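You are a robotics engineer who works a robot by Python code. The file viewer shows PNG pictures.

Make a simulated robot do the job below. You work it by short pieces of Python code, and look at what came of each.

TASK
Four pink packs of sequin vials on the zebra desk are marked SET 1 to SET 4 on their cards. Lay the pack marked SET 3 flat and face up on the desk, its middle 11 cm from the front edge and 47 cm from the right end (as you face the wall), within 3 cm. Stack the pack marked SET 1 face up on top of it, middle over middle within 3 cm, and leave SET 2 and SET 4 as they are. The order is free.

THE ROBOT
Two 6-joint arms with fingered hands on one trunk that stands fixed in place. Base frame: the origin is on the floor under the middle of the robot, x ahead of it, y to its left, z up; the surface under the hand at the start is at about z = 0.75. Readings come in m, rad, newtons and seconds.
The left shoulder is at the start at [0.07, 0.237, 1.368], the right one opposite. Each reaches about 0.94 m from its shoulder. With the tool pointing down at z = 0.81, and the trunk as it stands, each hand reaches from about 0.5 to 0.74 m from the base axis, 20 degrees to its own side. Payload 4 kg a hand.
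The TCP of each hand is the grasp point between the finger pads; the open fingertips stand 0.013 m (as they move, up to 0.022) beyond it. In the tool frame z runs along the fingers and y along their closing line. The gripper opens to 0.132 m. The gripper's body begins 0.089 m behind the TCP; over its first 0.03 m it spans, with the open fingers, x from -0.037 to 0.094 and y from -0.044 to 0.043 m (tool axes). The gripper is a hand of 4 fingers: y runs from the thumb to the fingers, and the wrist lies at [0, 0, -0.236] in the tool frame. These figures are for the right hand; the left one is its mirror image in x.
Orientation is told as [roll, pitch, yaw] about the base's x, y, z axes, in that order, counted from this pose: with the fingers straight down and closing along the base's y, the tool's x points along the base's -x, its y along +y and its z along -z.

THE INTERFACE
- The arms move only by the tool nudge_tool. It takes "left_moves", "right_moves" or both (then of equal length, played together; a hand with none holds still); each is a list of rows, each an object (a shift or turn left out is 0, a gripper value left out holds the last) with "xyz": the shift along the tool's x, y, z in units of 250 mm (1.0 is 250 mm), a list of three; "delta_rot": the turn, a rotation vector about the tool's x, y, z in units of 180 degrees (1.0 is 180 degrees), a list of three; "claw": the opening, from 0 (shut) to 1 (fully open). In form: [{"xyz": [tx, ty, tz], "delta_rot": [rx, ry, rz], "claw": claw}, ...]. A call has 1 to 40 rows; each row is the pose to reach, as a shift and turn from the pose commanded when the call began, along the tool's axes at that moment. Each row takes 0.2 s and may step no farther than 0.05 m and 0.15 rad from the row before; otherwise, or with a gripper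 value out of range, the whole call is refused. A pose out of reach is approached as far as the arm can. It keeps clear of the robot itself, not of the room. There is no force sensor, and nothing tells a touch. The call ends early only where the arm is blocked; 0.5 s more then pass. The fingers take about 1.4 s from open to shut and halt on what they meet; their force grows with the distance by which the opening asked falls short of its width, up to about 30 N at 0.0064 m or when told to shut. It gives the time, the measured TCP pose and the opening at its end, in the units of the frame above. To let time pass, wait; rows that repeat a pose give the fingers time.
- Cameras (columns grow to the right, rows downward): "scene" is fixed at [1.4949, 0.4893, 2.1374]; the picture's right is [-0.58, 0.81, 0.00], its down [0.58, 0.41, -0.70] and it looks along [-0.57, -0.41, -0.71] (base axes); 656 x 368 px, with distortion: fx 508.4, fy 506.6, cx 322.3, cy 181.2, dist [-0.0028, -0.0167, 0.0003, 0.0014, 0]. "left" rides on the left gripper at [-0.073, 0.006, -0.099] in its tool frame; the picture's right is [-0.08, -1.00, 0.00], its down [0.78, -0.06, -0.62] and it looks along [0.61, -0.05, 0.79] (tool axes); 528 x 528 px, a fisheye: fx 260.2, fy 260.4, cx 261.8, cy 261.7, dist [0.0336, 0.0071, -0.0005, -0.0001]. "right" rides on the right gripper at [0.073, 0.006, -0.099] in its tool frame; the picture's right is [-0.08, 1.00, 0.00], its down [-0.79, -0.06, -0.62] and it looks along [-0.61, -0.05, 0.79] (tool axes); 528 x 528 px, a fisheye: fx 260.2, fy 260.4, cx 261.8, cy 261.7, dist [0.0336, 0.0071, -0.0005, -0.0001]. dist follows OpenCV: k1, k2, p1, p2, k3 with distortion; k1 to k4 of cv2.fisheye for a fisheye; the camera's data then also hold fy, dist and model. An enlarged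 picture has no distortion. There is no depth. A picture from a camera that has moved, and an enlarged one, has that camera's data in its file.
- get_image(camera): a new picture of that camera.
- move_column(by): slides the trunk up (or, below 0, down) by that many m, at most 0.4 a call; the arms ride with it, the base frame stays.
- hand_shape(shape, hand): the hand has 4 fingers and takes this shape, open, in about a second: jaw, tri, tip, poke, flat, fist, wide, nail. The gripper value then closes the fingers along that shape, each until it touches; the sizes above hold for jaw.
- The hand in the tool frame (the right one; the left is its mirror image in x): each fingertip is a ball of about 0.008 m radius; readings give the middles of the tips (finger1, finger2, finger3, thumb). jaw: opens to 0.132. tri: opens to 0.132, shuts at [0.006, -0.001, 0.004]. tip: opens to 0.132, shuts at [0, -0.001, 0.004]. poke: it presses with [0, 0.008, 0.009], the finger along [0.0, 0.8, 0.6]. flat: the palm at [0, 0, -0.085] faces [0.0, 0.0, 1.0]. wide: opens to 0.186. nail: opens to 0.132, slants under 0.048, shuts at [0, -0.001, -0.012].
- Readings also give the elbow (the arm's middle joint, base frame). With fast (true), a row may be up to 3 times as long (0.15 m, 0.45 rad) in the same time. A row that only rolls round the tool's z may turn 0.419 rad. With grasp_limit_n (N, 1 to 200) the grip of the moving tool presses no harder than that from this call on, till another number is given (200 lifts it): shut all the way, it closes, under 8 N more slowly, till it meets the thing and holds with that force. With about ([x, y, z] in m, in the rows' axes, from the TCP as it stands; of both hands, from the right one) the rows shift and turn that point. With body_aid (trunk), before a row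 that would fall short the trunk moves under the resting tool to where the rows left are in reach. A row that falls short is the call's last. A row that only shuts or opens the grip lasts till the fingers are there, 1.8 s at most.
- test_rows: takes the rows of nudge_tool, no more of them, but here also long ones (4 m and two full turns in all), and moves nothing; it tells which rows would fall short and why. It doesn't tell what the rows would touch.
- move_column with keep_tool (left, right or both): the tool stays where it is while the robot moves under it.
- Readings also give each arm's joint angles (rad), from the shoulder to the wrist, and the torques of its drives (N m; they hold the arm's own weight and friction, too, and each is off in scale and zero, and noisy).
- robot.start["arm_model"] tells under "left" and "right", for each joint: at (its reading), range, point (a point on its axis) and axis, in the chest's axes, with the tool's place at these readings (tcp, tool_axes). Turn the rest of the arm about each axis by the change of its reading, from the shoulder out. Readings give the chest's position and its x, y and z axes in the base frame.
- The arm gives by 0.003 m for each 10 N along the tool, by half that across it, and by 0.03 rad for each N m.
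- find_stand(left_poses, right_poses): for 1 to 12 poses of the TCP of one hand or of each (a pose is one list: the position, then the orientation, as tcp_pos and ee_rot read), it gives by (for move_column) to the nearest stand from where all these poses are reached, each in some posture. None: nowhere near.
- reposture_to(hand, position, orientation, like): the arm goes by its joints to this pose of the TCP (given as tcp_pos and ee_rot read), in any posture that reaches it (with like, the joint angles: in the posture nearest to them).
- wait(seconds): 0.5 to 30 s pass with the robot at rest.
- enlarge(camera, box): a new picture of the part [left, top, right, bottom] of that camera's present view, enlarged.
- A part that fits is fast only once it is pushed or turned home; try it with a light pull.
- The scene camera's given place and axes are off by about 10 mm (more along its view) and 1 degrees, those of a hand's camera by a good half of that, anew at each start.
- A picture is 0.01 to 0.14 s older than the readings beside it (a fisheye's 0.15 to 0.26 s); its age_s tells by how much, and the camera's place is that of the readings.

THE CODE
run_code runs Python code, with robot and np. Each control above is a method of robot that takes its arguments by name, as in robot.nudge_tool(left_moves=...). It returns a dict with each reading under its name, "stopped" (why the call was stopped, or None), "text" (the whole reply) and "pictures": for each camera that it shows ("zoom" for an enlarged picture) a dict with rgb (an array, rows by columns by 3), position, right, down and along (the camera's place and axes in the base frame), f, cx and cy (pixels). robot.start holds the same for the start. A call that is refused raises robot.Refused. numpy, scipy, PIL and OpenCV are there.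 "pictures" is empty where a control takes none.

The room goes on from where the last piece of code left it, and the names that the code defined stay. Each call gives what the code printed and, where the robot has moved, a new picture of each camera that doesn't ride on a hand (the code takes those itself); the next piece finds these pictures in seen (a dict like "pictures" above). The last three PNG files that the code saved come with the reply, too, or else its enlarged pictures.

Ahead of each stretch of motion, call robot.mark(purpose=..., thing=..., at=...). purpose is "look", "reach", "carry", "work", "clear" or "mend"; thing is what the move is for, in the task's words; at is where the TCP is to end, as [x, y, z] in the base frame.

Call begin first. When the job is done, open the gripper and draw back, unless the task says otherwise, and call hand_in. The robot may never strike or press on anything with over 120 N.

Request:
begin()

```text
The code runs in /workdir/runs/start0.
clock: 0.0
left_tcp_pos: [0.6999, 0.2382, 0.9052]
left_ee_rot: [0.0, -0.001, 0.001]
left_finger_gap: 0.1317
left_shape: jaw
left_fingertips: [[-0.023, 0.0737, 0.0056], [0.0001, 0.0741, 0.0049], [0.023, 0.0744, 0.0043], [-0.0001, -0.076, 0.0036]]
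left_joint angles: [0.831, 0.0, 0.0, 0.81, 0.0, -1.641, 1.571]
left_joint torques: [23.61, -0.44, -1.27, 7.0, -0.26, 0.22, -0.12]
left_elbow: [0.3542, 0.2359, 1.1503]
right_tcp_pos: [0.2741, -0.8515, 0.9245]
right_ee_rot: [-0.001, 0.0, -0.001]
right_finger_gap: 0.1318
right_shape: jaw
right_fingertips: [[0.0229, 0.0733, 0.0052], [-0.0001, 0.075, 0.0048], [-0.0225, 0.074, 0.0045], [0.0005, -0.0756, 0.004]]
right_joint angles: [-0.113, 1.281, 0.0, 0.695, -1.67, 1.276, 0.693]
right_joint torques: [3.74, 22.75, 2.06, -0.29, -0.15, -0.48, 0.2]
right_elbow: [0.0907, -0.5772, 1.2641]
trunk travel left (down, up): [-0.85, 0.09]
chest position: [-0.0001, -0.0001, 1.367]
chest axes: [[1.0, 0.0001, -0.0003], [-0.0001, 1.0, 0.0001], [0.0003, -0.0001, 1.0]]
at 0 s; pictures: scene
```

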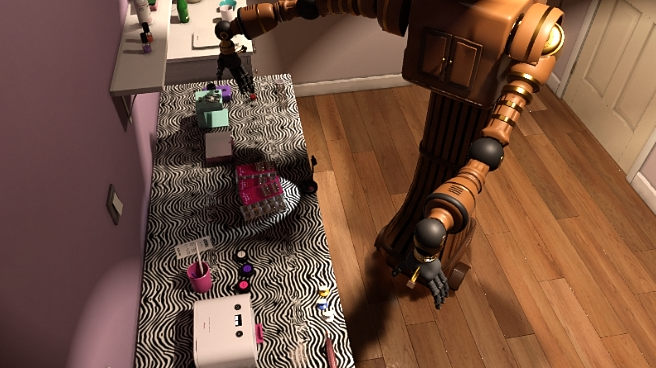

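```python
import json
print(robot.start.keys())
for k,v in robot.start.items():
    if k not in('pictures','text'): print(k, v)
print({k:(v if k!='rgb' else v.shape) for k,v in robot.start['pictures']['scene'].items()})
r=robot.enlarge(camera='scene',box=[215,140,325,250])
print(r['text'])
print({k:(v if k!='rgb' else v.shape) for k,v in r['pictures']['zoom'].items()})
r=robot.enlarge(camera='scene',box=[110,50,400,368])
```

```text
dict_keys(['stopped', 'text', 'clock', 'left_tcp_pos', 'left_ee_rot', 'left_finger_gap', 'left_shape', 'left_fingertips', 'left_joint angles', 'left_joint torques', 'left_elbow', 'right_tcp_pos', 'right_ee_rot', 'right_finger_gap', 'right_shape', 'right_fingertips', 'right_joint angles', 'right_joint torques', 'right_elbow', 'trunk travel left (down, up)', 'chest position', 'chest axes', 'pictures', 'arm_model'])
stopped None
clock 0.0
left_tcp_pos [0.6999, 0.2382, 0.9052]
left_ee_rot [0.0, -0.001, 0.001]
left_finger_gap 0.1317
left_shape jaw
left_fingertips [[-0.023, 0.0737, 0.0056], [0.0001, 0.0741, 0.0049], [0.023, 0.0744, 0.0043], [-0.0001, -0.076, 0.0036]]
left_joint angles [0.831, 0.0, 0.0, 0.81, 0.0, -1.641, 1.571]
left_joint torques [23.61, -0.44, -1.27, 7.0, -0.26, 0.22, -0.12]
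left_elbow [0.3542, 0.2359, 1.1503]
right_tcp_pos [0.2741, -0.8515, 0.9245]
right_ee_rot [-0.001, 0.0, -0.001]
right_finger_gap 0.1318
right_shape jaw
right_fingertips [[0.0229, 0.0733, 0.0052], [-0.0001, 0.075, 0.0048], [-0.0225, 0.074, 0.0045], [0.0005, -0.0756, 0.004]]
right_joint angles [-0.113, 1.281, 0.0, 0.695, -1.67, 1.276, 0.693]
right_joint torques [3.74, 22.75, 2.06, -0.29, -0.15, -0.48, 0.2]
right_elbow [0.0907, -0.5772, 1.2641]
trunk travel left (down, up) [-0.85, 0.09]
chest position [-0.0001, -0.0001, 1.367]
chest axes [[1.0, 0.0001, -0.0003], [-0.0001, 1.0, 0.0001], [0.0003, -0.0001, 1.0]]
arm_model {'left': {'at': [0.83095, 0.0, 0.0, 0.80966, 0.0, -1.64043, 1.5708], 'range': [[-1.15192, 2.96706], [-0.40143, 2.56563], [0.0, 0.0], [0.03491, 2.51327], [-2.86234, 2.86234], [-2.00713, 2.00713], [-3.00197, 3.00197]], 'point': [[0.0696, 0.1639, 0.0003], [0.0696, 0.2369, 0.0002], [0.149, 0.2369, -0.0722], [0.3554, 0.2369, -0.2182], [0.4666, 0.2369, -0.2418], [0.6984, 0.2369, -0.2255], [0.6984, 0.2369, -0.2805]], 'axis': [[0.0, -1.0, 0.0001], [0.674, 0.0001, 0.7387], [0.0, 0.0, 0.0], [0.0, -1.0, 0.0001], [-0.9976, 0.0, -0.0699], [0.0, -1.0, 0.0001], [-0.0004, 0.0001, 1.0]], 'slides': [False, False, False, False, False, False, False], 'tcp': [0.6985, 0.2369, -0.4619], 'tool_axes': [[-1.0, 0.0, -0.0004], [0.0, 1.0, -0.0001], [0.0004, -0.0001, -1.0]]}, 'right': {'at': [-0.11292, 1.2816, 0.0, 0.69499, -1.67045, 1.27618, 0.69359], 'range': [[-1.15192, 2.96706], [-0.40143, 2.56563], [0.0, 0.0], [0.03491, 2.51327], [-2.86234, 2.86234], [-2.00713, 2.00713], [-3.00197, 3.00197]], 'point': [[0.0696, -0.1636, 0.0003], [0.0696, -0.2365, 0.0003], [0.0661, -0.3396, -0.0302], [0.0892, -0.5801, -0.1047], [0.1315, -0.6798, -0.1394], [0.2736, -0.8508, -0.2066], [0.2736, -0.8508, -0.2616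]], 'axis': [[0.0, -1.0, 0.0001], [-0.9937, 0.0, 0.1124], [0.0, 0.0, 0.0], [0.1078, -0.2851, 0.9524], [0.6116, -0.7362, -0.2896], [0.7691, 0.6391, -0.0003], [0.0004, -0.0009, -1.0]], 'slides': [False, False, False, False, False, False, False], 'tcp': [0.2737, -0.851, -0.443], 'tool_axes': [[-1.0, 0.0003, -0.0004], [0.0003, 1.0, -0.0009], [0.0004, -0.0009, -1.0]]}}
{'position': array([1.4949, 0.4893, 2.1374]), 'right': array([-0.5824,  0.8129,  0.    ]), 'down': array([ 0.5785,  0.4145, -0.7025]), 'along': array([-0.5711, -0.4091, -0.7116]), 'f': 508.4, 'cx': 322.3, 'cy': 181.2, 'fy': 506.6, 'dist': array([-0.0028, -0.0167,  0.0003,  0.0014,  0.    ]), 'model': 'radial', 'age_s': 0.036, 'rgb': (368, 656, 3)}
3.38 times; it has an f, cx and cy of its own
{'position': array([1.4949, 0.4893, 2.1374]), 'right': array([-0.5824,  0.8129,  0.    ]), 'down': array([ 0.5785,  0.4145, -0.7025]), 'along': array([-0.5711, -0.4091, -0.7116]), 'f': 1716.4, 'cx': 504.6, 'cy': 139.6, 'age_s': 0.036, 'rgb': (373, 656, 3)}
at 0 s; pictures: 002_zoom.png, 003_zoom.png
```

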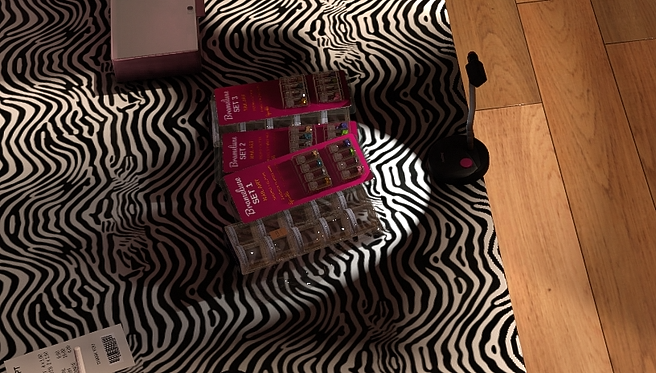

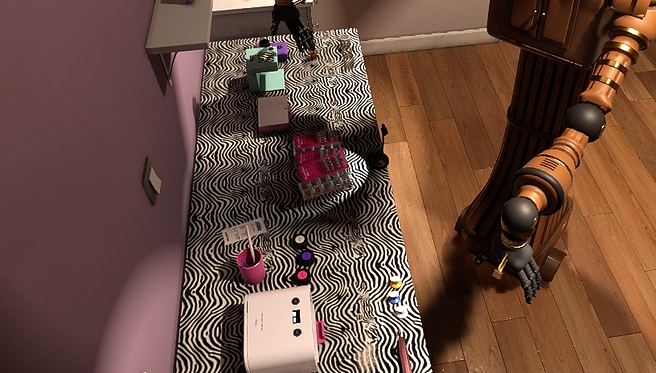

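```python
from PIL import Image
import cv2
def save(p,name,s=1):
    im=Image.fromarray(p['rgb'] if isinstance(p,dict) else p)
    if s!=1: im=im.resize((int(im.width*s),int(im.height*s)),Image.LANCZOS)
    im.save(name)
z=robot.enlarge(camera='scene',box=[228,156,298,228])['pictures']['zoom']
print(z['f'],z['cx'],z['cy'],z['rgb'].shape)
save(z,'a.png',2)
L=robot.get_image(camera='left')['pictures']['left']; R=robot.get_image(camera='right')['pictures']['right']
save(L,'l.png',1.6); save(R,'r.png',1.6)
for p in (L,R): print({k:(v if k!='rgb' else v.shape) for k,v in p.items()})
```

```text
2624.8 634.4 130.5 (373, 656, 3)
{'position': array([0.773 , 0.2429, 1.003 ]), 'right': array([ 0.0767, -0.9971, -0.0013]), 'down': array([-0.785 , -0.0612,  0.6164]), 'along': array([-0.6147, -0.0462, -0.7874]), 'f': 260.2, 'cx': 261.8, 'cy': 261.7, 'fy': 260.4, 'dist': array([ 0.0336,  0.0071, -0.0005, -0.0001]), 'model': 'fisheye', 'age_s': 0.162, 'rgb': (528, 528, 3)}
{'position': array([ 0.2016, -0.8446,  1.022 ]), 'right': array([7.78e-02, 9.97e-01, 9.00e-04]), 'down': array([ 0.785 , -0.0618,  0.6163]), 'along': array([ 0.6145, -0.0474, -0.7875]), 'f': 260.2, 'cx': 261.8, 'cy': 261.7, 'fy': 260.4, 'dist': array([ 0.0336,  0.0071, -0.0005, -0.0001]), 'model': 'fisheye', 'age_s': 0.196, 'rgb': (528, 528, 3)}
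at 0 s; pictures: a.png, l.png, r.png
```

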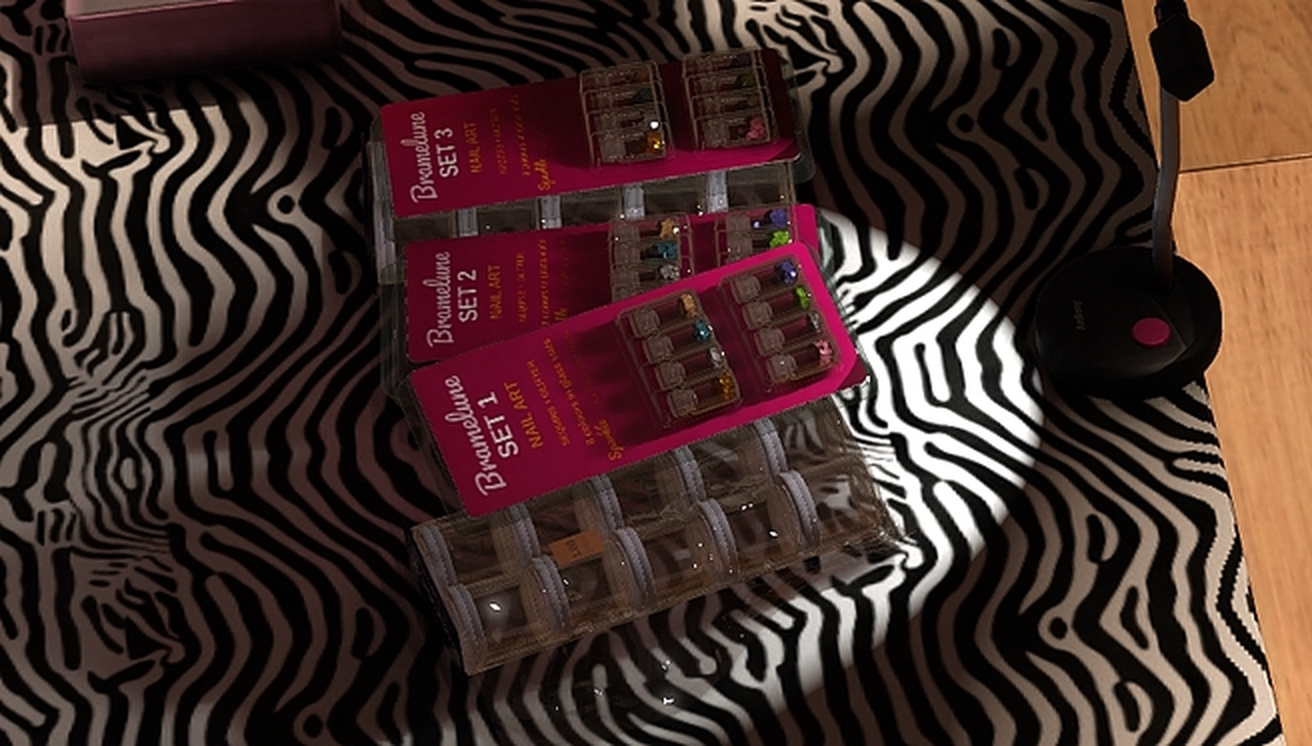

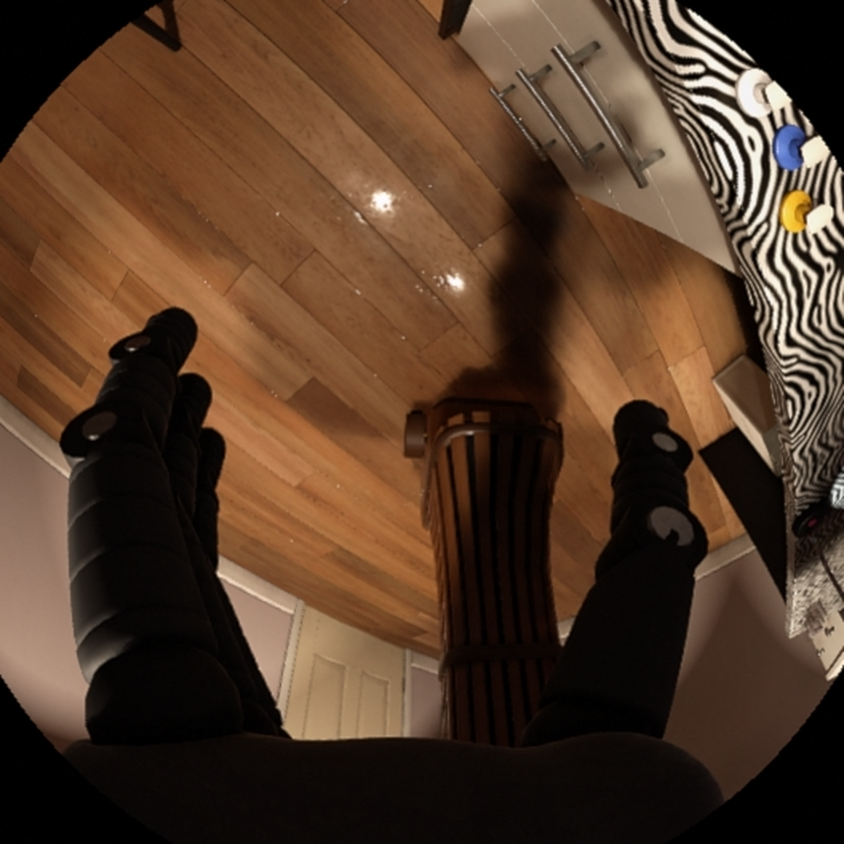

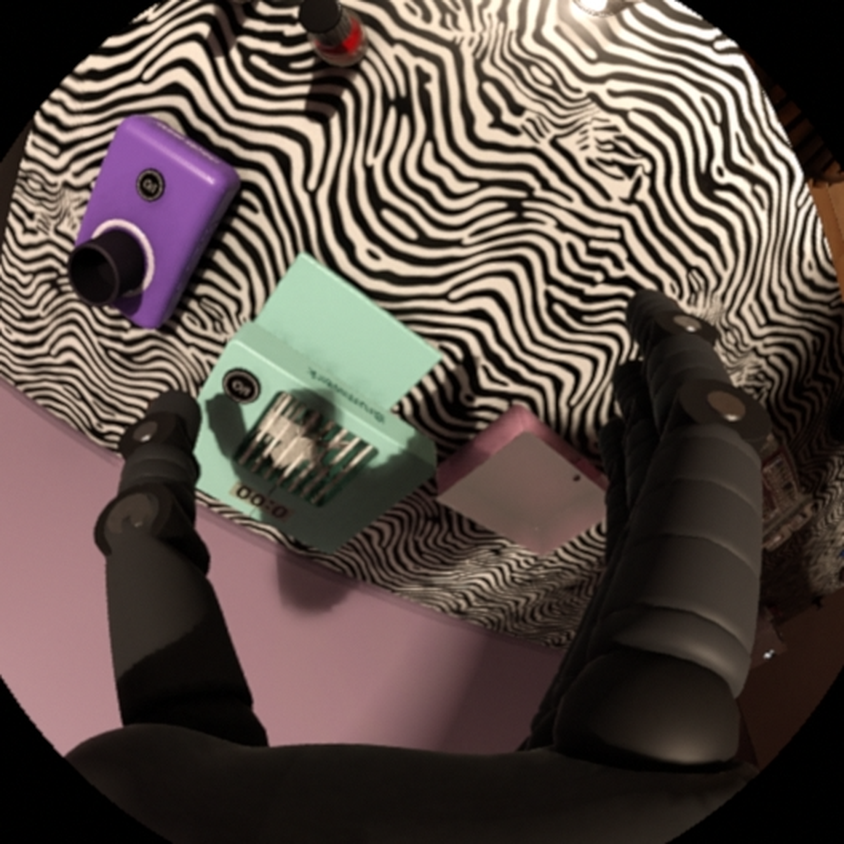

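```python
S=robot.start['pictures']['scene']
def ray(p,u,v):
    u=np.atleast_1d(np.array(u,float)); v=np.atleast_1d(np.array(v,float))
    fy=p.get('fy',p['f'])
    K=np.array([[p['f'],0,p['cx']],[0,fy,p['cy']],[0,0,1]])
    pts=np.stack([u,v],1).reshape(-1,1,2)
    if 'dist' in p and p.get('model')=='fisheye':
        x=(u-p['cx'])/p['f']; y=(v-p['cy'])/fy
        rd=np.hypot(x,y); th=rd.copy(); k=p['dist']
        for i in range(20):
            th=rd/(1+k[0]*th**2+k[1]*th**4+k[2]*th**6+k[3]*th**8)
        s=np.sin(th)/np.maximum(rd,1e-9)
        d=np.stack([x*s,y*s,np.cos(th)],1)
    else:
        n=cv2.undistortPoints(pts,K,np.array(p['dist']) if 'dist' in p else None).reshape(-1,2)
        d=np.c_[n,np.ones(len(n))]
    M=np.stack([p['right'],p['down'],p['along']])
    d=d@M
    return d/np.linalg.norm(d,axis=1,keepdims=True)
def bp(p,u,v,z):
    d=ray(p,u,v); t=(z-p['position'][2])/d[:,2]
    o=p['position']+d*t[:,None]
    return o[0] if len(o)==1 else o
def proj(p,P):
    P=np.atleast_2d(np.array(P,float)); M=np.stack([p['right'],p['down'],p['along']])
    c=(P-p['position'])@M.T
    fy=p.get('fy',p['f'])
    if p.get('model')=='fisheye':
        r=np.hypot(c[:,0],c[:,1]); th=np.arctan2(r,c[:,2]); k=p['dist']
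        rd=th*(1+k[0]*th**2+k[1]*th**4+k[2]*th**6+k[3]*th**8)
        x=c[:,0]/np.maximum(r,1e-9)*rd; y=c[:,1]/np.maximum(r,1e-9)*rd
    else:
        x=c[:,0]/c[:,2]; y=c[:,1]/c[:,2]
        if 'dist' in p:
            k=p['dist']; r2=x*x+y*y; q=1+k[0]*r2+k[1]*r2**2+k[4]*r2**3
            x,y=x*q+2*k[2]*x*y+k[3]*(r2+2*x*x), y*q+k[2]*(r2+2*y*y)+2*k[3]*x*y
    return np.stack([x*p['f']+p['cx'],y*fy+p['cy']],1)
for n,(u,v) in dict(fr=(290,74),br=(161,85),fl=(354,367),bl=(135,367),lamp=(308,187),s1=(263,195),s3=(258,168)).items():
    print(n,bp(S,u,v,0.75).round(3))
def zoom(cam,box,name,s=2):
    z=robot.enlarge(camera=cam,box=box)['pictures']['zoom']; save(z,name,s); return z
z1=zoom('scene',[150,60,310,150],'a.png')
z2=zoom('scene',[225,155,300,197],'b.png')
z3=zoom('scene',[225,185,300,227],'c.png')
```

```text
fr [-0.123 -0.863  0.75 ]
br [ 0.304 -1.303  0.75 ]
fl [0.929 0.194 0.75 ]
bl [ 1.29  -0.308  0.75 ]
lamp [ 0.438 -0.334  0.75 ]
s1 [ 0.57  -0.446  0.75 ]
s3 [ 0.469 -0.557  0.75 ]
at 0 s; pictures: a.png, b.png, c.png
```

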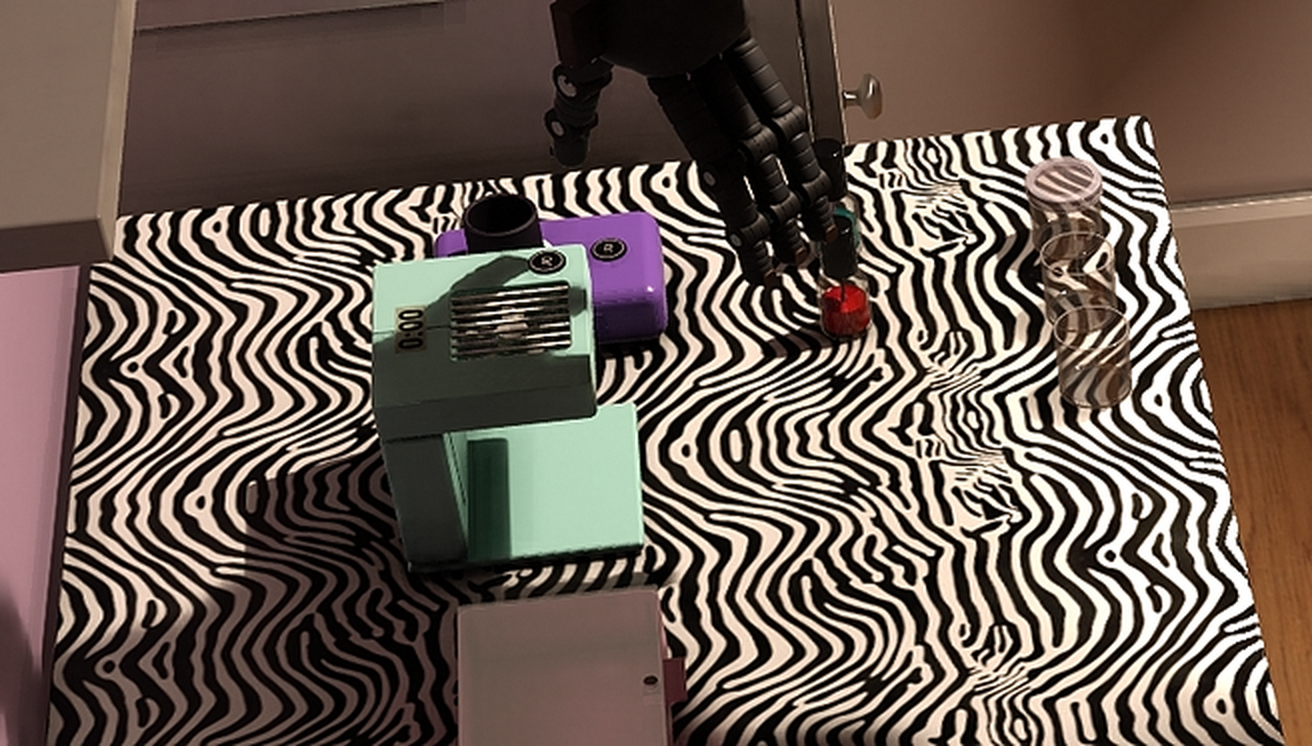

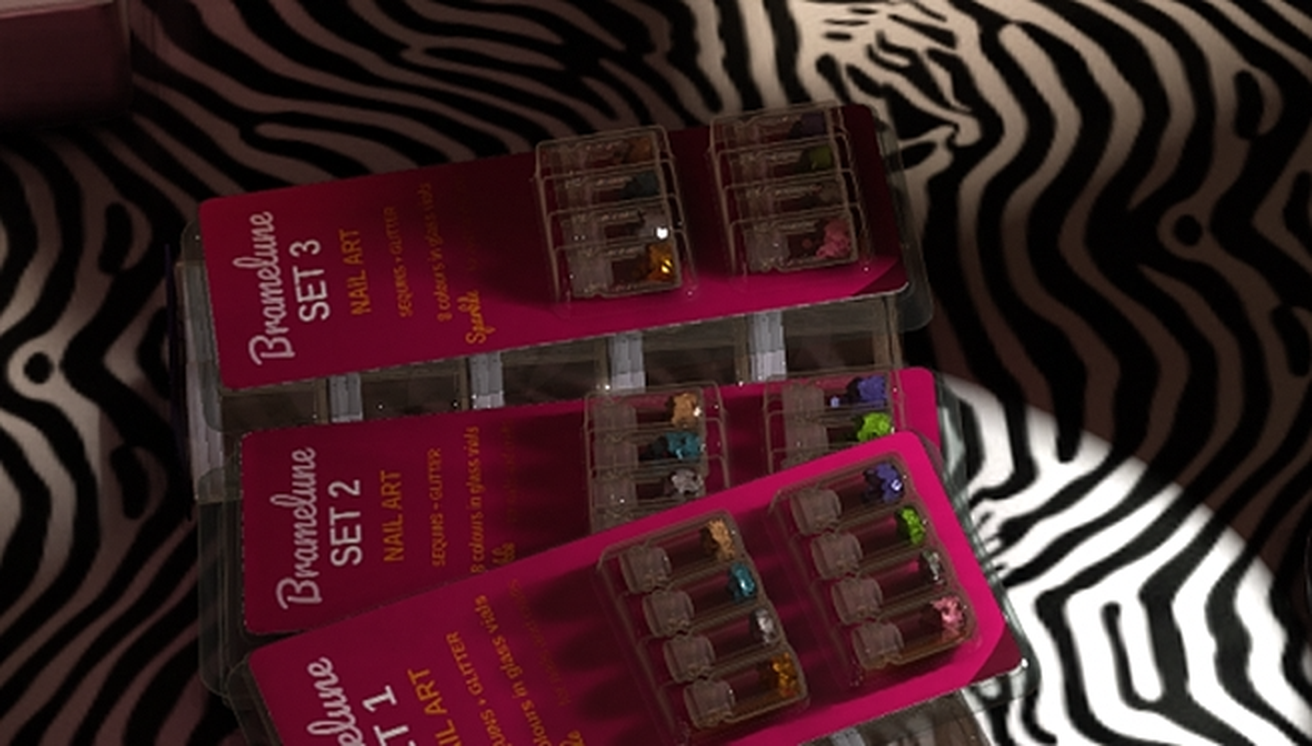

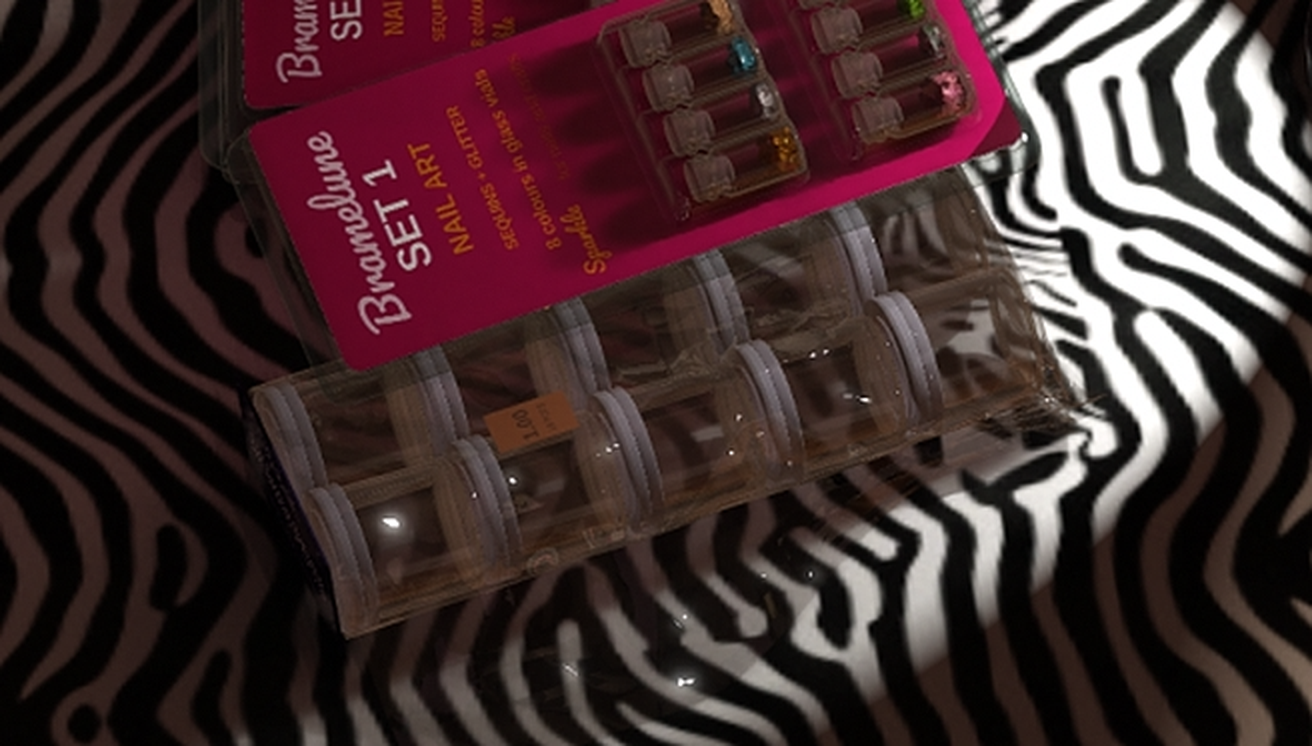

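```python
E=np.array([1,1,0])/2**.5; N=np.array([1,-1,0])/2**.5
# top view: columns = -e (right as facing wall), rows = -n (toward the robot is down)
def W(e,n,z): return e*E+n*N+np.array([0,0,z])
def D(P): P=np.array(P); return np.stack([P@E,P@N,P[...,2]],-1)
def ortho(p,z,e0,e1,n0,n1,res=0.001,grid=0.05):
    es=np.arange(e1,e0,-res); ns=np.arange(n1,n0,-res)
    ee,nn=np.meshgrid(es,ns)
    P=ee.reshape(-1,1)*E+nn.reshape(-1,1)*N+np.array([0,0,z])
    uv=proj(p,P).astype(np.float32).reshape(len(ns),len(es),2)
    im=cv2.remap(p['rgb'],uv[...,0],uv[...,1],cv2.INTER_CUBIC)
    im=np.ascontiguousarray(im)
    if grid:
        for e in np.arange(np.ceil(e0/grid)*grid,e1,grid):
            c=int(round((e1-e)/res)); cv2.line(im,(c,0),(c,8),(0,255,0),1); cv2.putText(im,'%.2f'%e,(c-15,20),0,0.35,(0,255,0),1)
            for n in np.arange(np.ceil(n0/grid)*grid,n1,grid):
                r=int(round((n1-n)/res)); cv2.drawMarker(im,(c,r),(0,255,0),cv2.MARKER_CROSS,5,1)
        for n in np.arange(np.ceil(n0/grid)*grid,n1,grid):
            r=int(round((n1-n)/res)); cv2.putText(im,'%.2f'%n,(2,r+4),0,0.35,(0,255,0),1)
    return im
zA=robot.enlarge(camera='scene',box=[150,60,330,240])['pictures']['zoom']
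zB=robot.enlarge(camera='scene',box=[200,65,320,160])['pictures']['zoom']
print(zA['rgb'].shape,zA['f'])
save(ortho(zA,0.75,-0.8,0.3,0.45,1.2),'a.png')
save(ortho(R,0.75,-0.8,0.3,0.45,1.2),'b.png')
save(ortho(zB,0.75,-0.8,0.3,0.45,1.2),'c.png')
```

```text
(373, 656, 3) 1047.8
at 0 s; pictures: a.png, b.png, c.png
```

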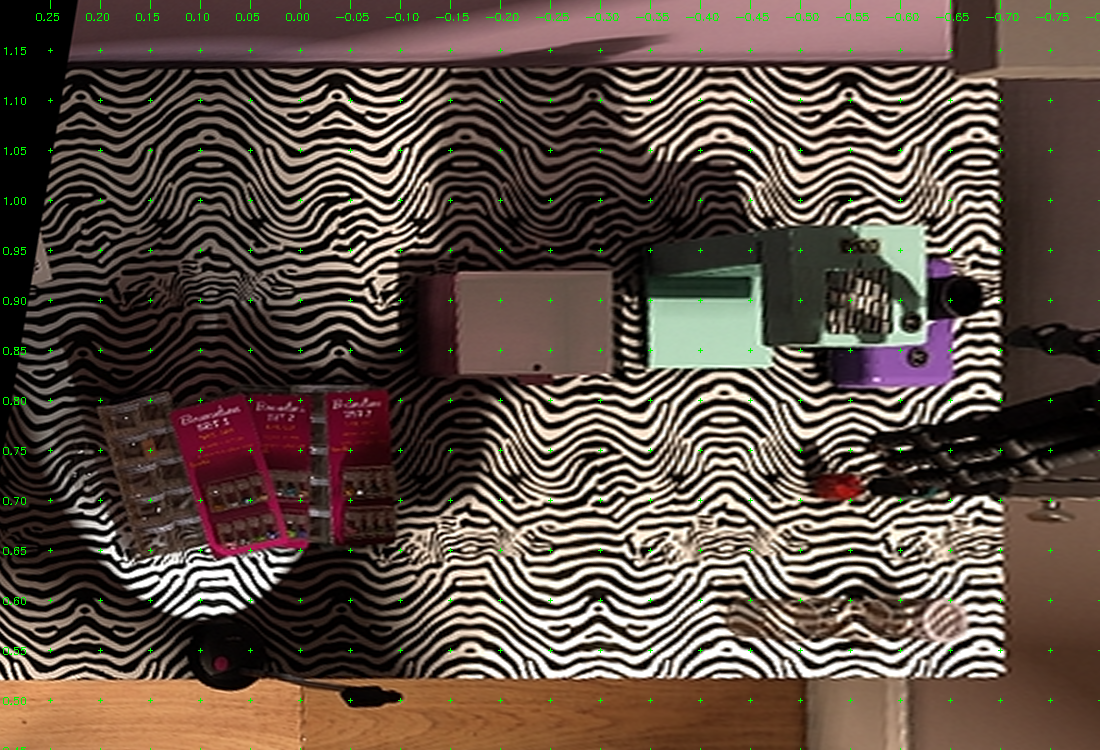

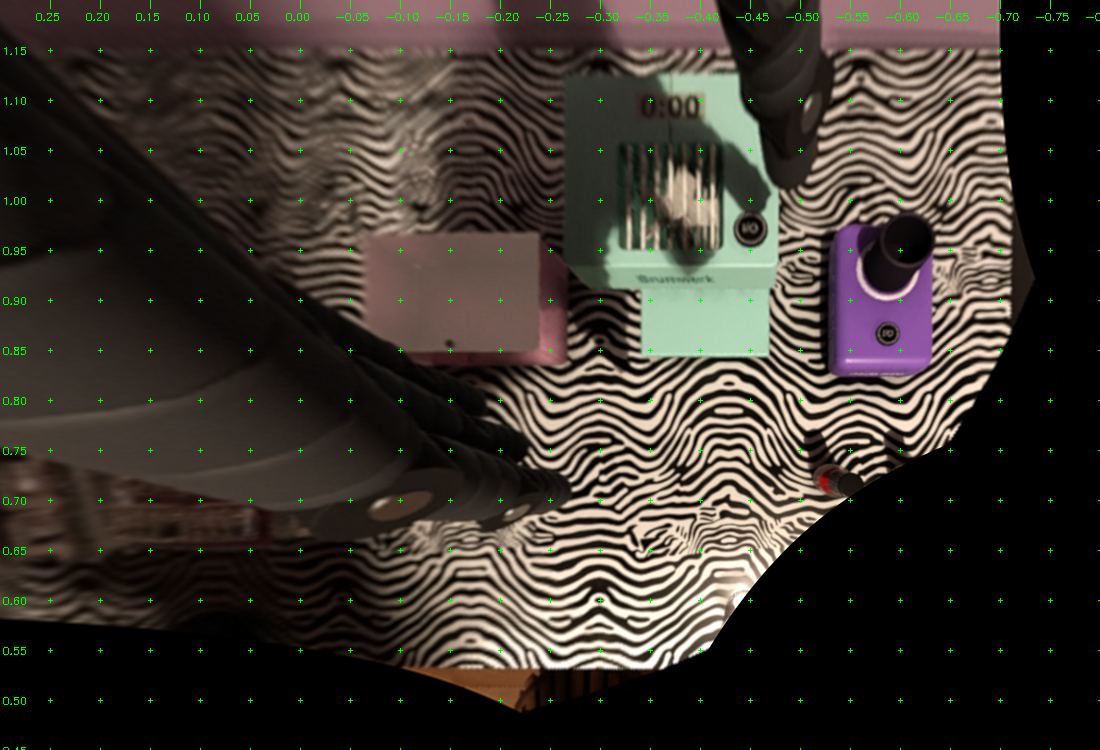

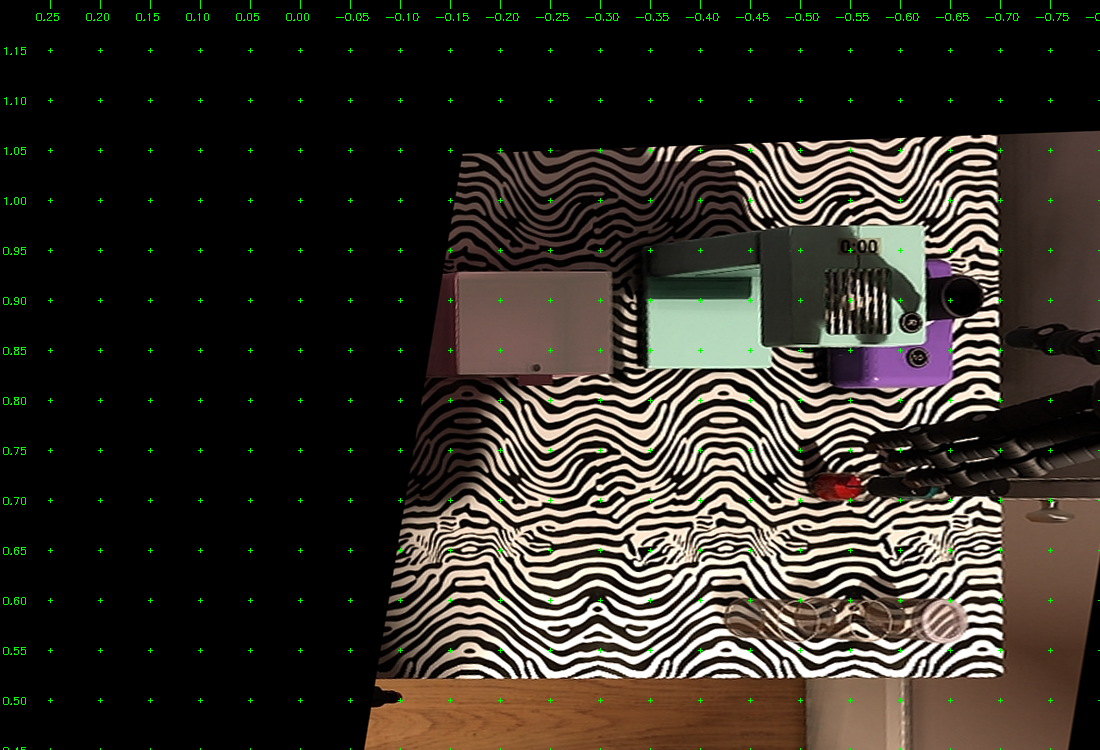

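```python
def gam(p,g=0.6):
    a=p['rgb'] if isinstance(p,dict) else p
    return (255*(a/255.)**g).astype(np.uint8)
zr=robot.enlarge(camera='right',box=[440,250,528,370])['pictures']['zoom']
print({k:(v if k!='rgb' else v.shape) for k,v in zr.items()})
save(gam(zr),'a.png',1.6)
zl=robot.enlarge(camera='left',box=[450,260,528,400])['pictures']['zoom']
save(gam(zl),'b.png',1.6)
zs=robot.enlarge(camera='scene',box=[232,160,292,222])['pictures']['zoom']
print(zs['f'],zs['cx'],zs['cy'])
save(gam(zs),'c.png',2.4)
```

```text
{'position': array([ 0.2016, -0.8446,  1.022 ]), 'right': array([7.78e-02, 9.97e-01, 9.00e-04]), 'down': array([ 0.785 , -0.0618,  0.6163]), 'along': array([ 0.6145, -0.0474, -0.7875]), 'f': 628.6, 'cx': -502.1, 'cy': 75.3, 'age_s': 0.196, 'rgb': (528, 528, 3)}
3044.3 689.3 127.6
at 0 s; pictures: a.png, b.png, c.png
```

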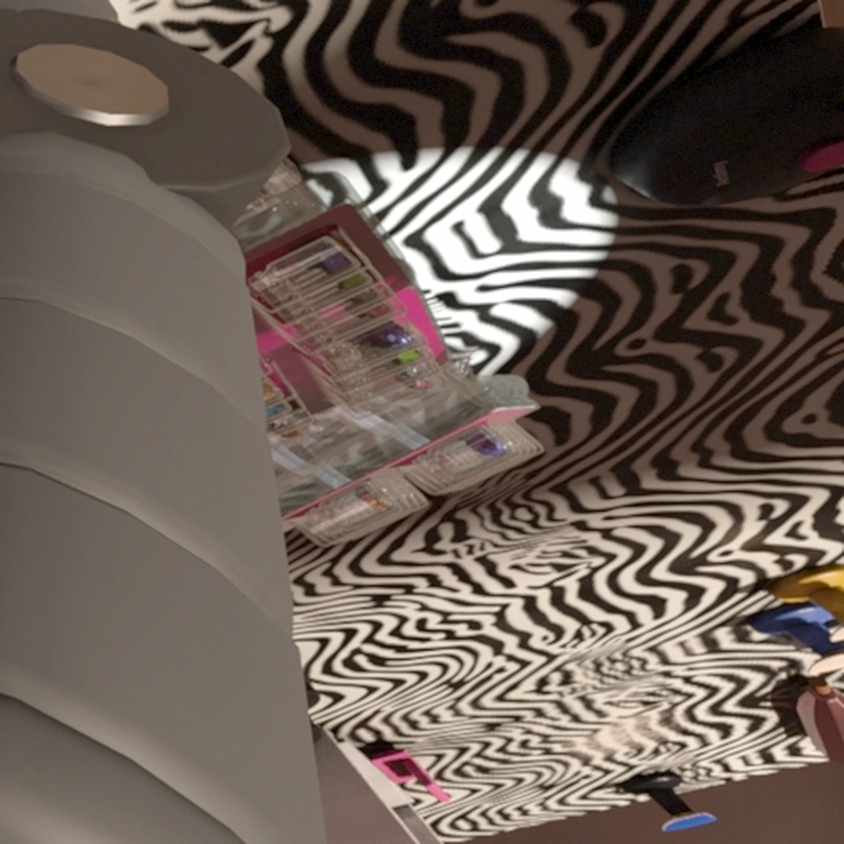

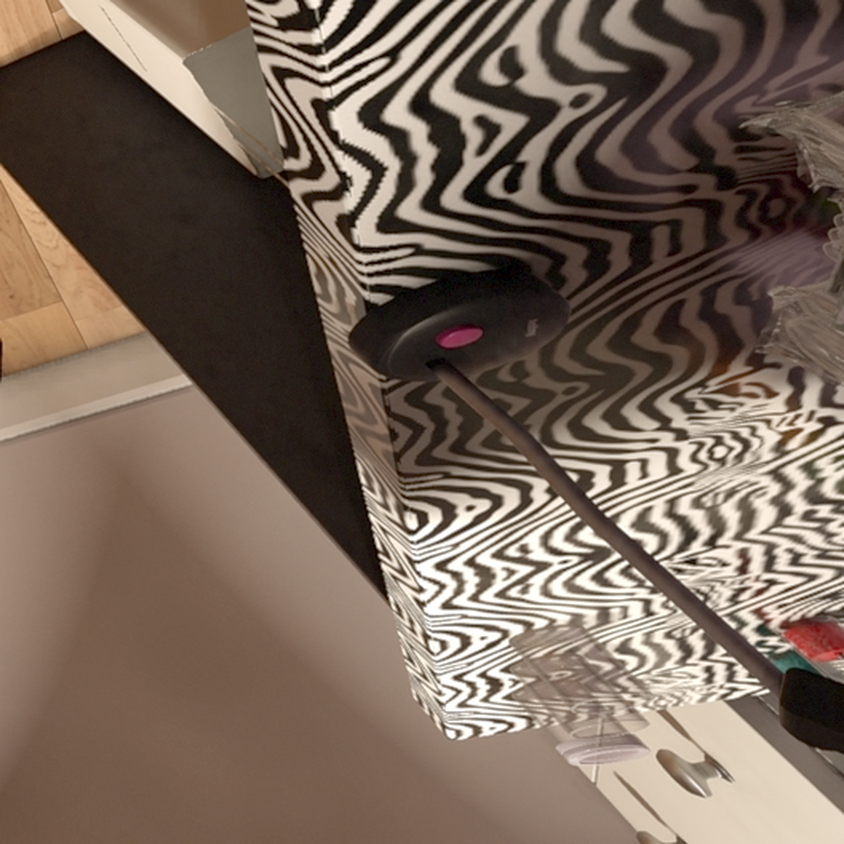

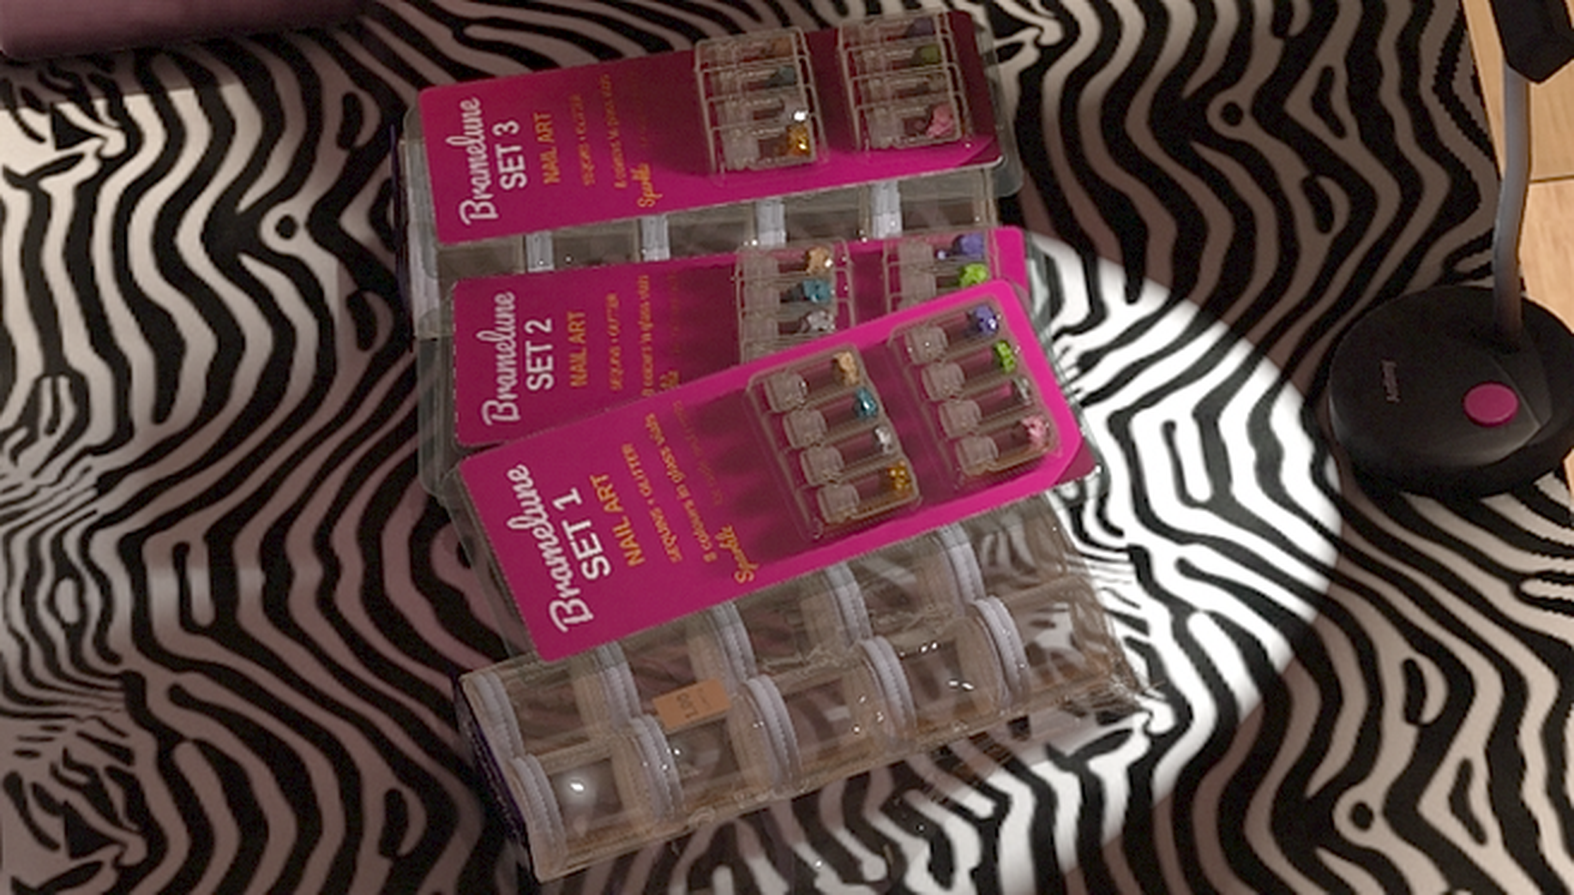

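```python
def virt(p,target,fov_m,size=(1100,800)):
    c=p['position']; a=np.array(target)-c; d=np.linalg.norm(a); a/=d
    r=np.cross(a,[0,0,1.]); r/=np.linalg.norm(r); dn=np.cross(a,r)
    f=size[0]*d/fov_m
    q=dict(position=c,right=r,down=dn,along=a,f=f,cx=size[0]/2,cy=size[1]/2)
    uu,vv=np.meshgrid(np.arange(size[0]),np.arange(size[1]))
    dirs=((uu-q['cx'])/f).reshape(-1,1)*r+((vv-q['cy'])/f).reshape(-1,1)*dn+a
    uv=proj(p,c+dirs).astype(np.float32).reshape(size[1],size[0],2)
    q['rgb']=cv2.remap(p['rgb'],uv[...,0],uv[...,1],cv2.INTER_CUBIC)
    return q
zr2=robot.enlarge(camera='right',box=[465,275,520,350])['pictures']['zoom']
print(zr2['f'])
vr=virt(zr2,W(0.05,0.68,0.79),0.2); save(gam(vr,0.8),'a.png')
zl2=robot.enlarge(camera='left',box=[490,270,528,380])['pictures']['zoom']
vl=virt(zl,W(0.07,0.62,0.80),0.35); save(gam(vl,0.8),'b.png')
vl2=virt(zl2,W(0.07,0.62,0.80),0.35); save(gam(vl2,0.8),'c.png')
```

```text
979.5
at 0 s; pictures: a.png, b.png, c.png
```

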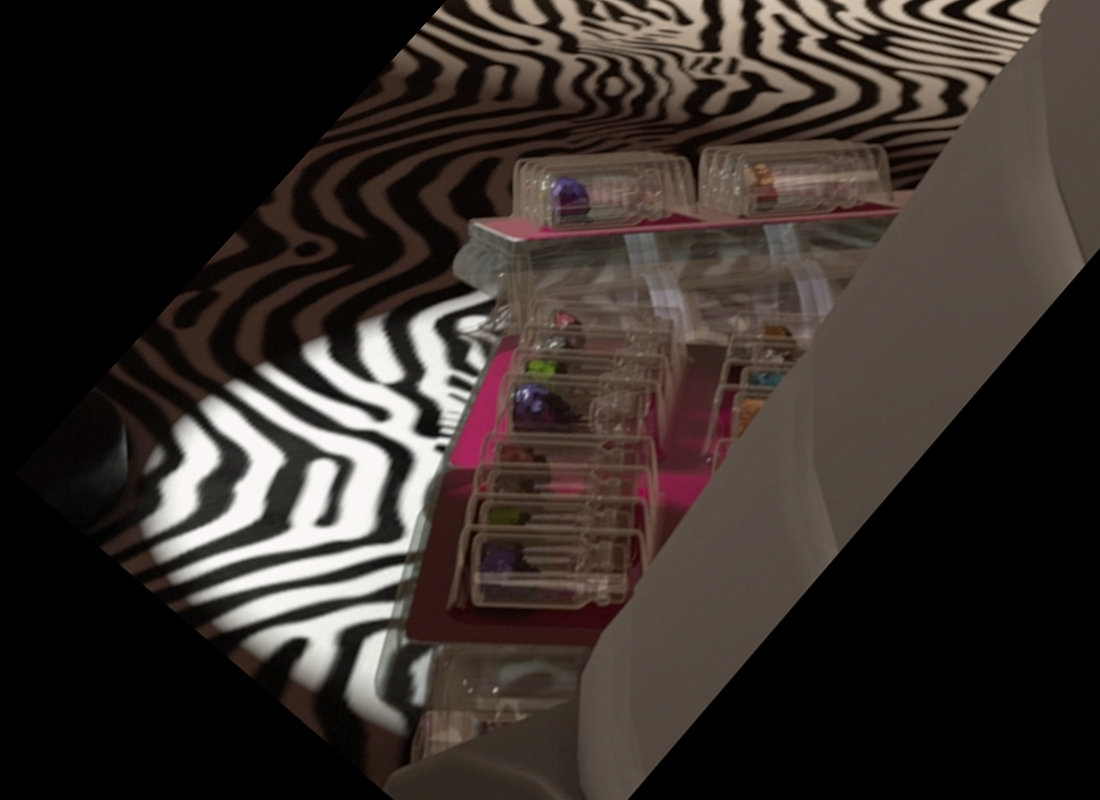

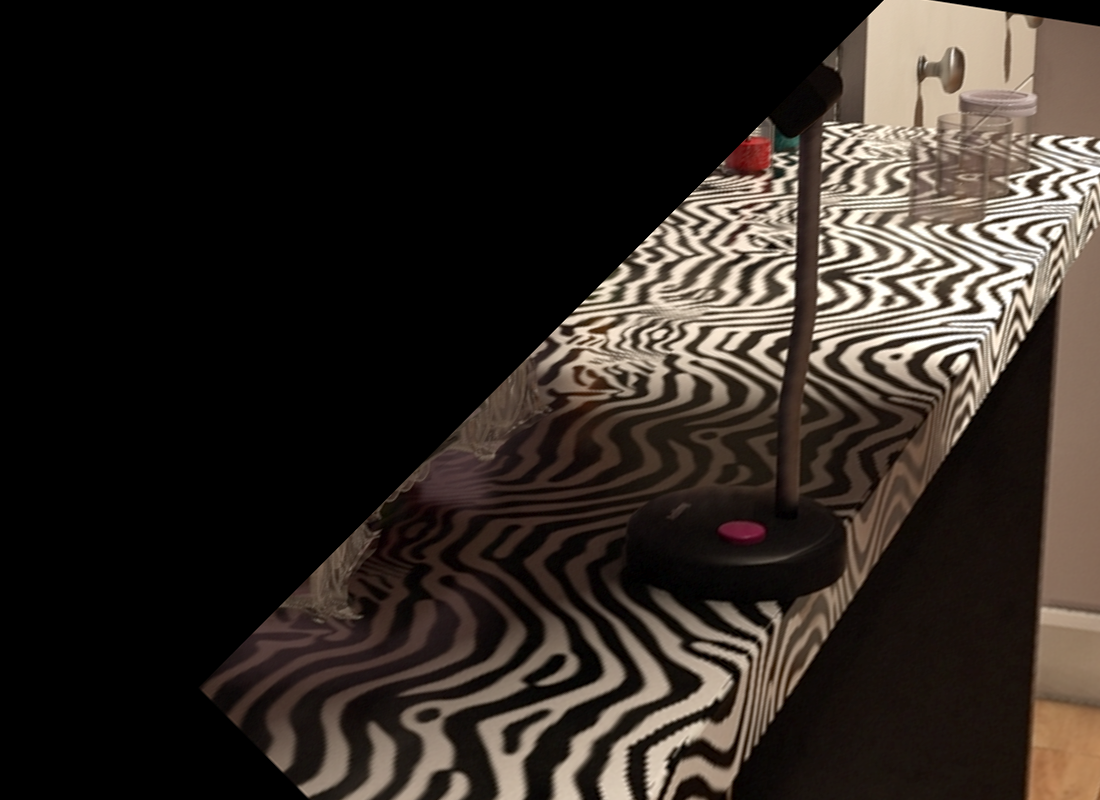

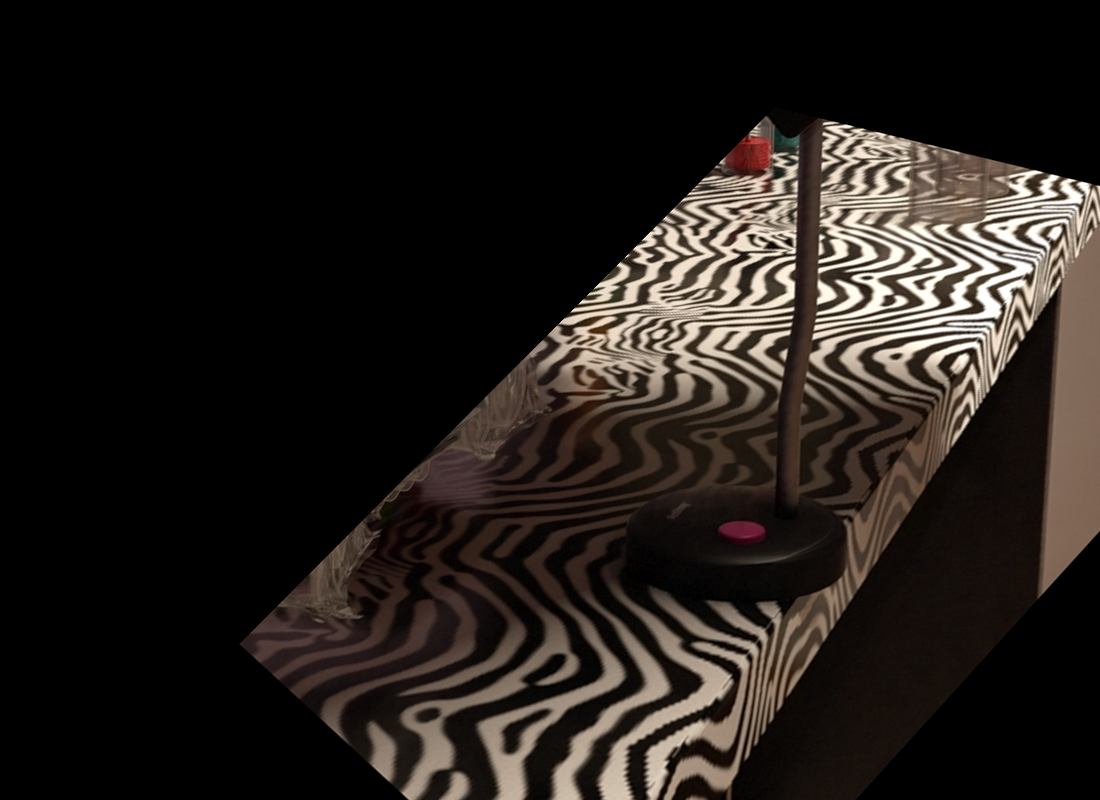

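```python
from scipy.spatial.transform import Rotation as Rot
from scipy.optimize import least_squares
def gray(im):
    g=cv2.cvtColor(im,cv2.COLOR_RGB2GRAY).astype(np.float32); g=np.log(g+8)
    m=cv2.GaussianBlur(g,(0,0),10); s=np.sqrt(cv2.GaussianBlur((g-m)**2,(0,0),10))+0.05
    return (g-m)/s
def match(pa,pb,z,e0,e1,n0,n1,step=25,h=22,sr=22,thr=0.8):
    res=0.001
    ia=ortho(pa,z,e0,e1,n0,n1,res,0); ib=ortho(pb,z,e0,e1,n0,n1,res,0)
    A=gray(ia);B=gray(ib); out=[]
    for r in range(h+sr,A.shape[0]-h-sr,step):
        for c in range(h+sr,A.shape[1]-h-sr,step):
            if (ia[r-h:r+h+1,c-h:c+h+1].sum(2)==0).any(): continue
            T=A[r-h:r+h+1,c-h:c+h+1]
            if T.std()<0.6: continue
            m=cv2.matchTemplate(B[r-h-sr:r+h+sr+1,c-h-sr:c+h+sr+1],T,cv2.TM_CCOEFF_NORMED)
            _,mx,_,(x,y)=cv2.minMaxLoc(m)
            if mx<thr or x in(0,2*sr) or y in (0,2*sr): continue
            dx=0.5*(m[y,x-1]-m[y,x+1])/(m[y,x-1]-2*mx+m[y,x+1]); dy=0.5*(m[y-1,x]-m[y+1,x])/(m[y-1,x]-2*mx+m[y+1,x])
            ea,na=e1-c*res,n1-r*res; eb,nb=ea-(x+dx-sr)*res,na-(y+dy-sr)*res
            out.append((ea,na,eb,nb,mx))
    return np.array(out)
zC=robot.enlarge(camera='scene',box=[200,110,330,200])['pictures']['zoom']
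zD=robot.enlarge(camera='scene',box=[240,180,350,300])['pictures']['zoom']
mR=np.vstack([match(zB,R,0.75,-0.75,0.0,0.48,1.1),match(zC,R,0.75,-0.45,0.2,0.48,1.1),match(zC,zr,0.75,-0.1,0.2,0.48,0.8,step=15,h=18)]) if True else None
print(len(mR)); print(np.c_[mR[:,:2],(mR[:,2:4]-mR[:,:2])*1000,mR[:,4]].round(3)[::4])
mL=match(zD,L,0.75,0.1,0.7,0.48,0.8,step=15,thr=0.7); print(len(mL)); 
if len(mL): print(np.c_[mL[:,:2],(mL[:,2:4]-mL[:,:2])*1000,mL[:,4]].round(3))
save(ortho(L,0.75,-0.1,0.8,0.45,0.9),'a.png');save(ortho(zD,0.75,-0.1,0.8,0.45,0.9),'b.png');save(ortho(zl,0.75,-0.8,0.3,0.45,0.9),'c.png')
```

```text
3
Traceback (most recent call last):
  File "code7", line 26, in <module>
    print(len(mR)); print(np.c_[mR[:,:2],(mR[:,2:4]-mR[:,:2])*1000,mR[:,4]].round(3)[::4])
                                                                   ~~^^^^^
IndexError: index 4 is out of bounds for axis 1 with size 0
at 0 s; pictures: 017_zoom.png, 018_zoom.png
```

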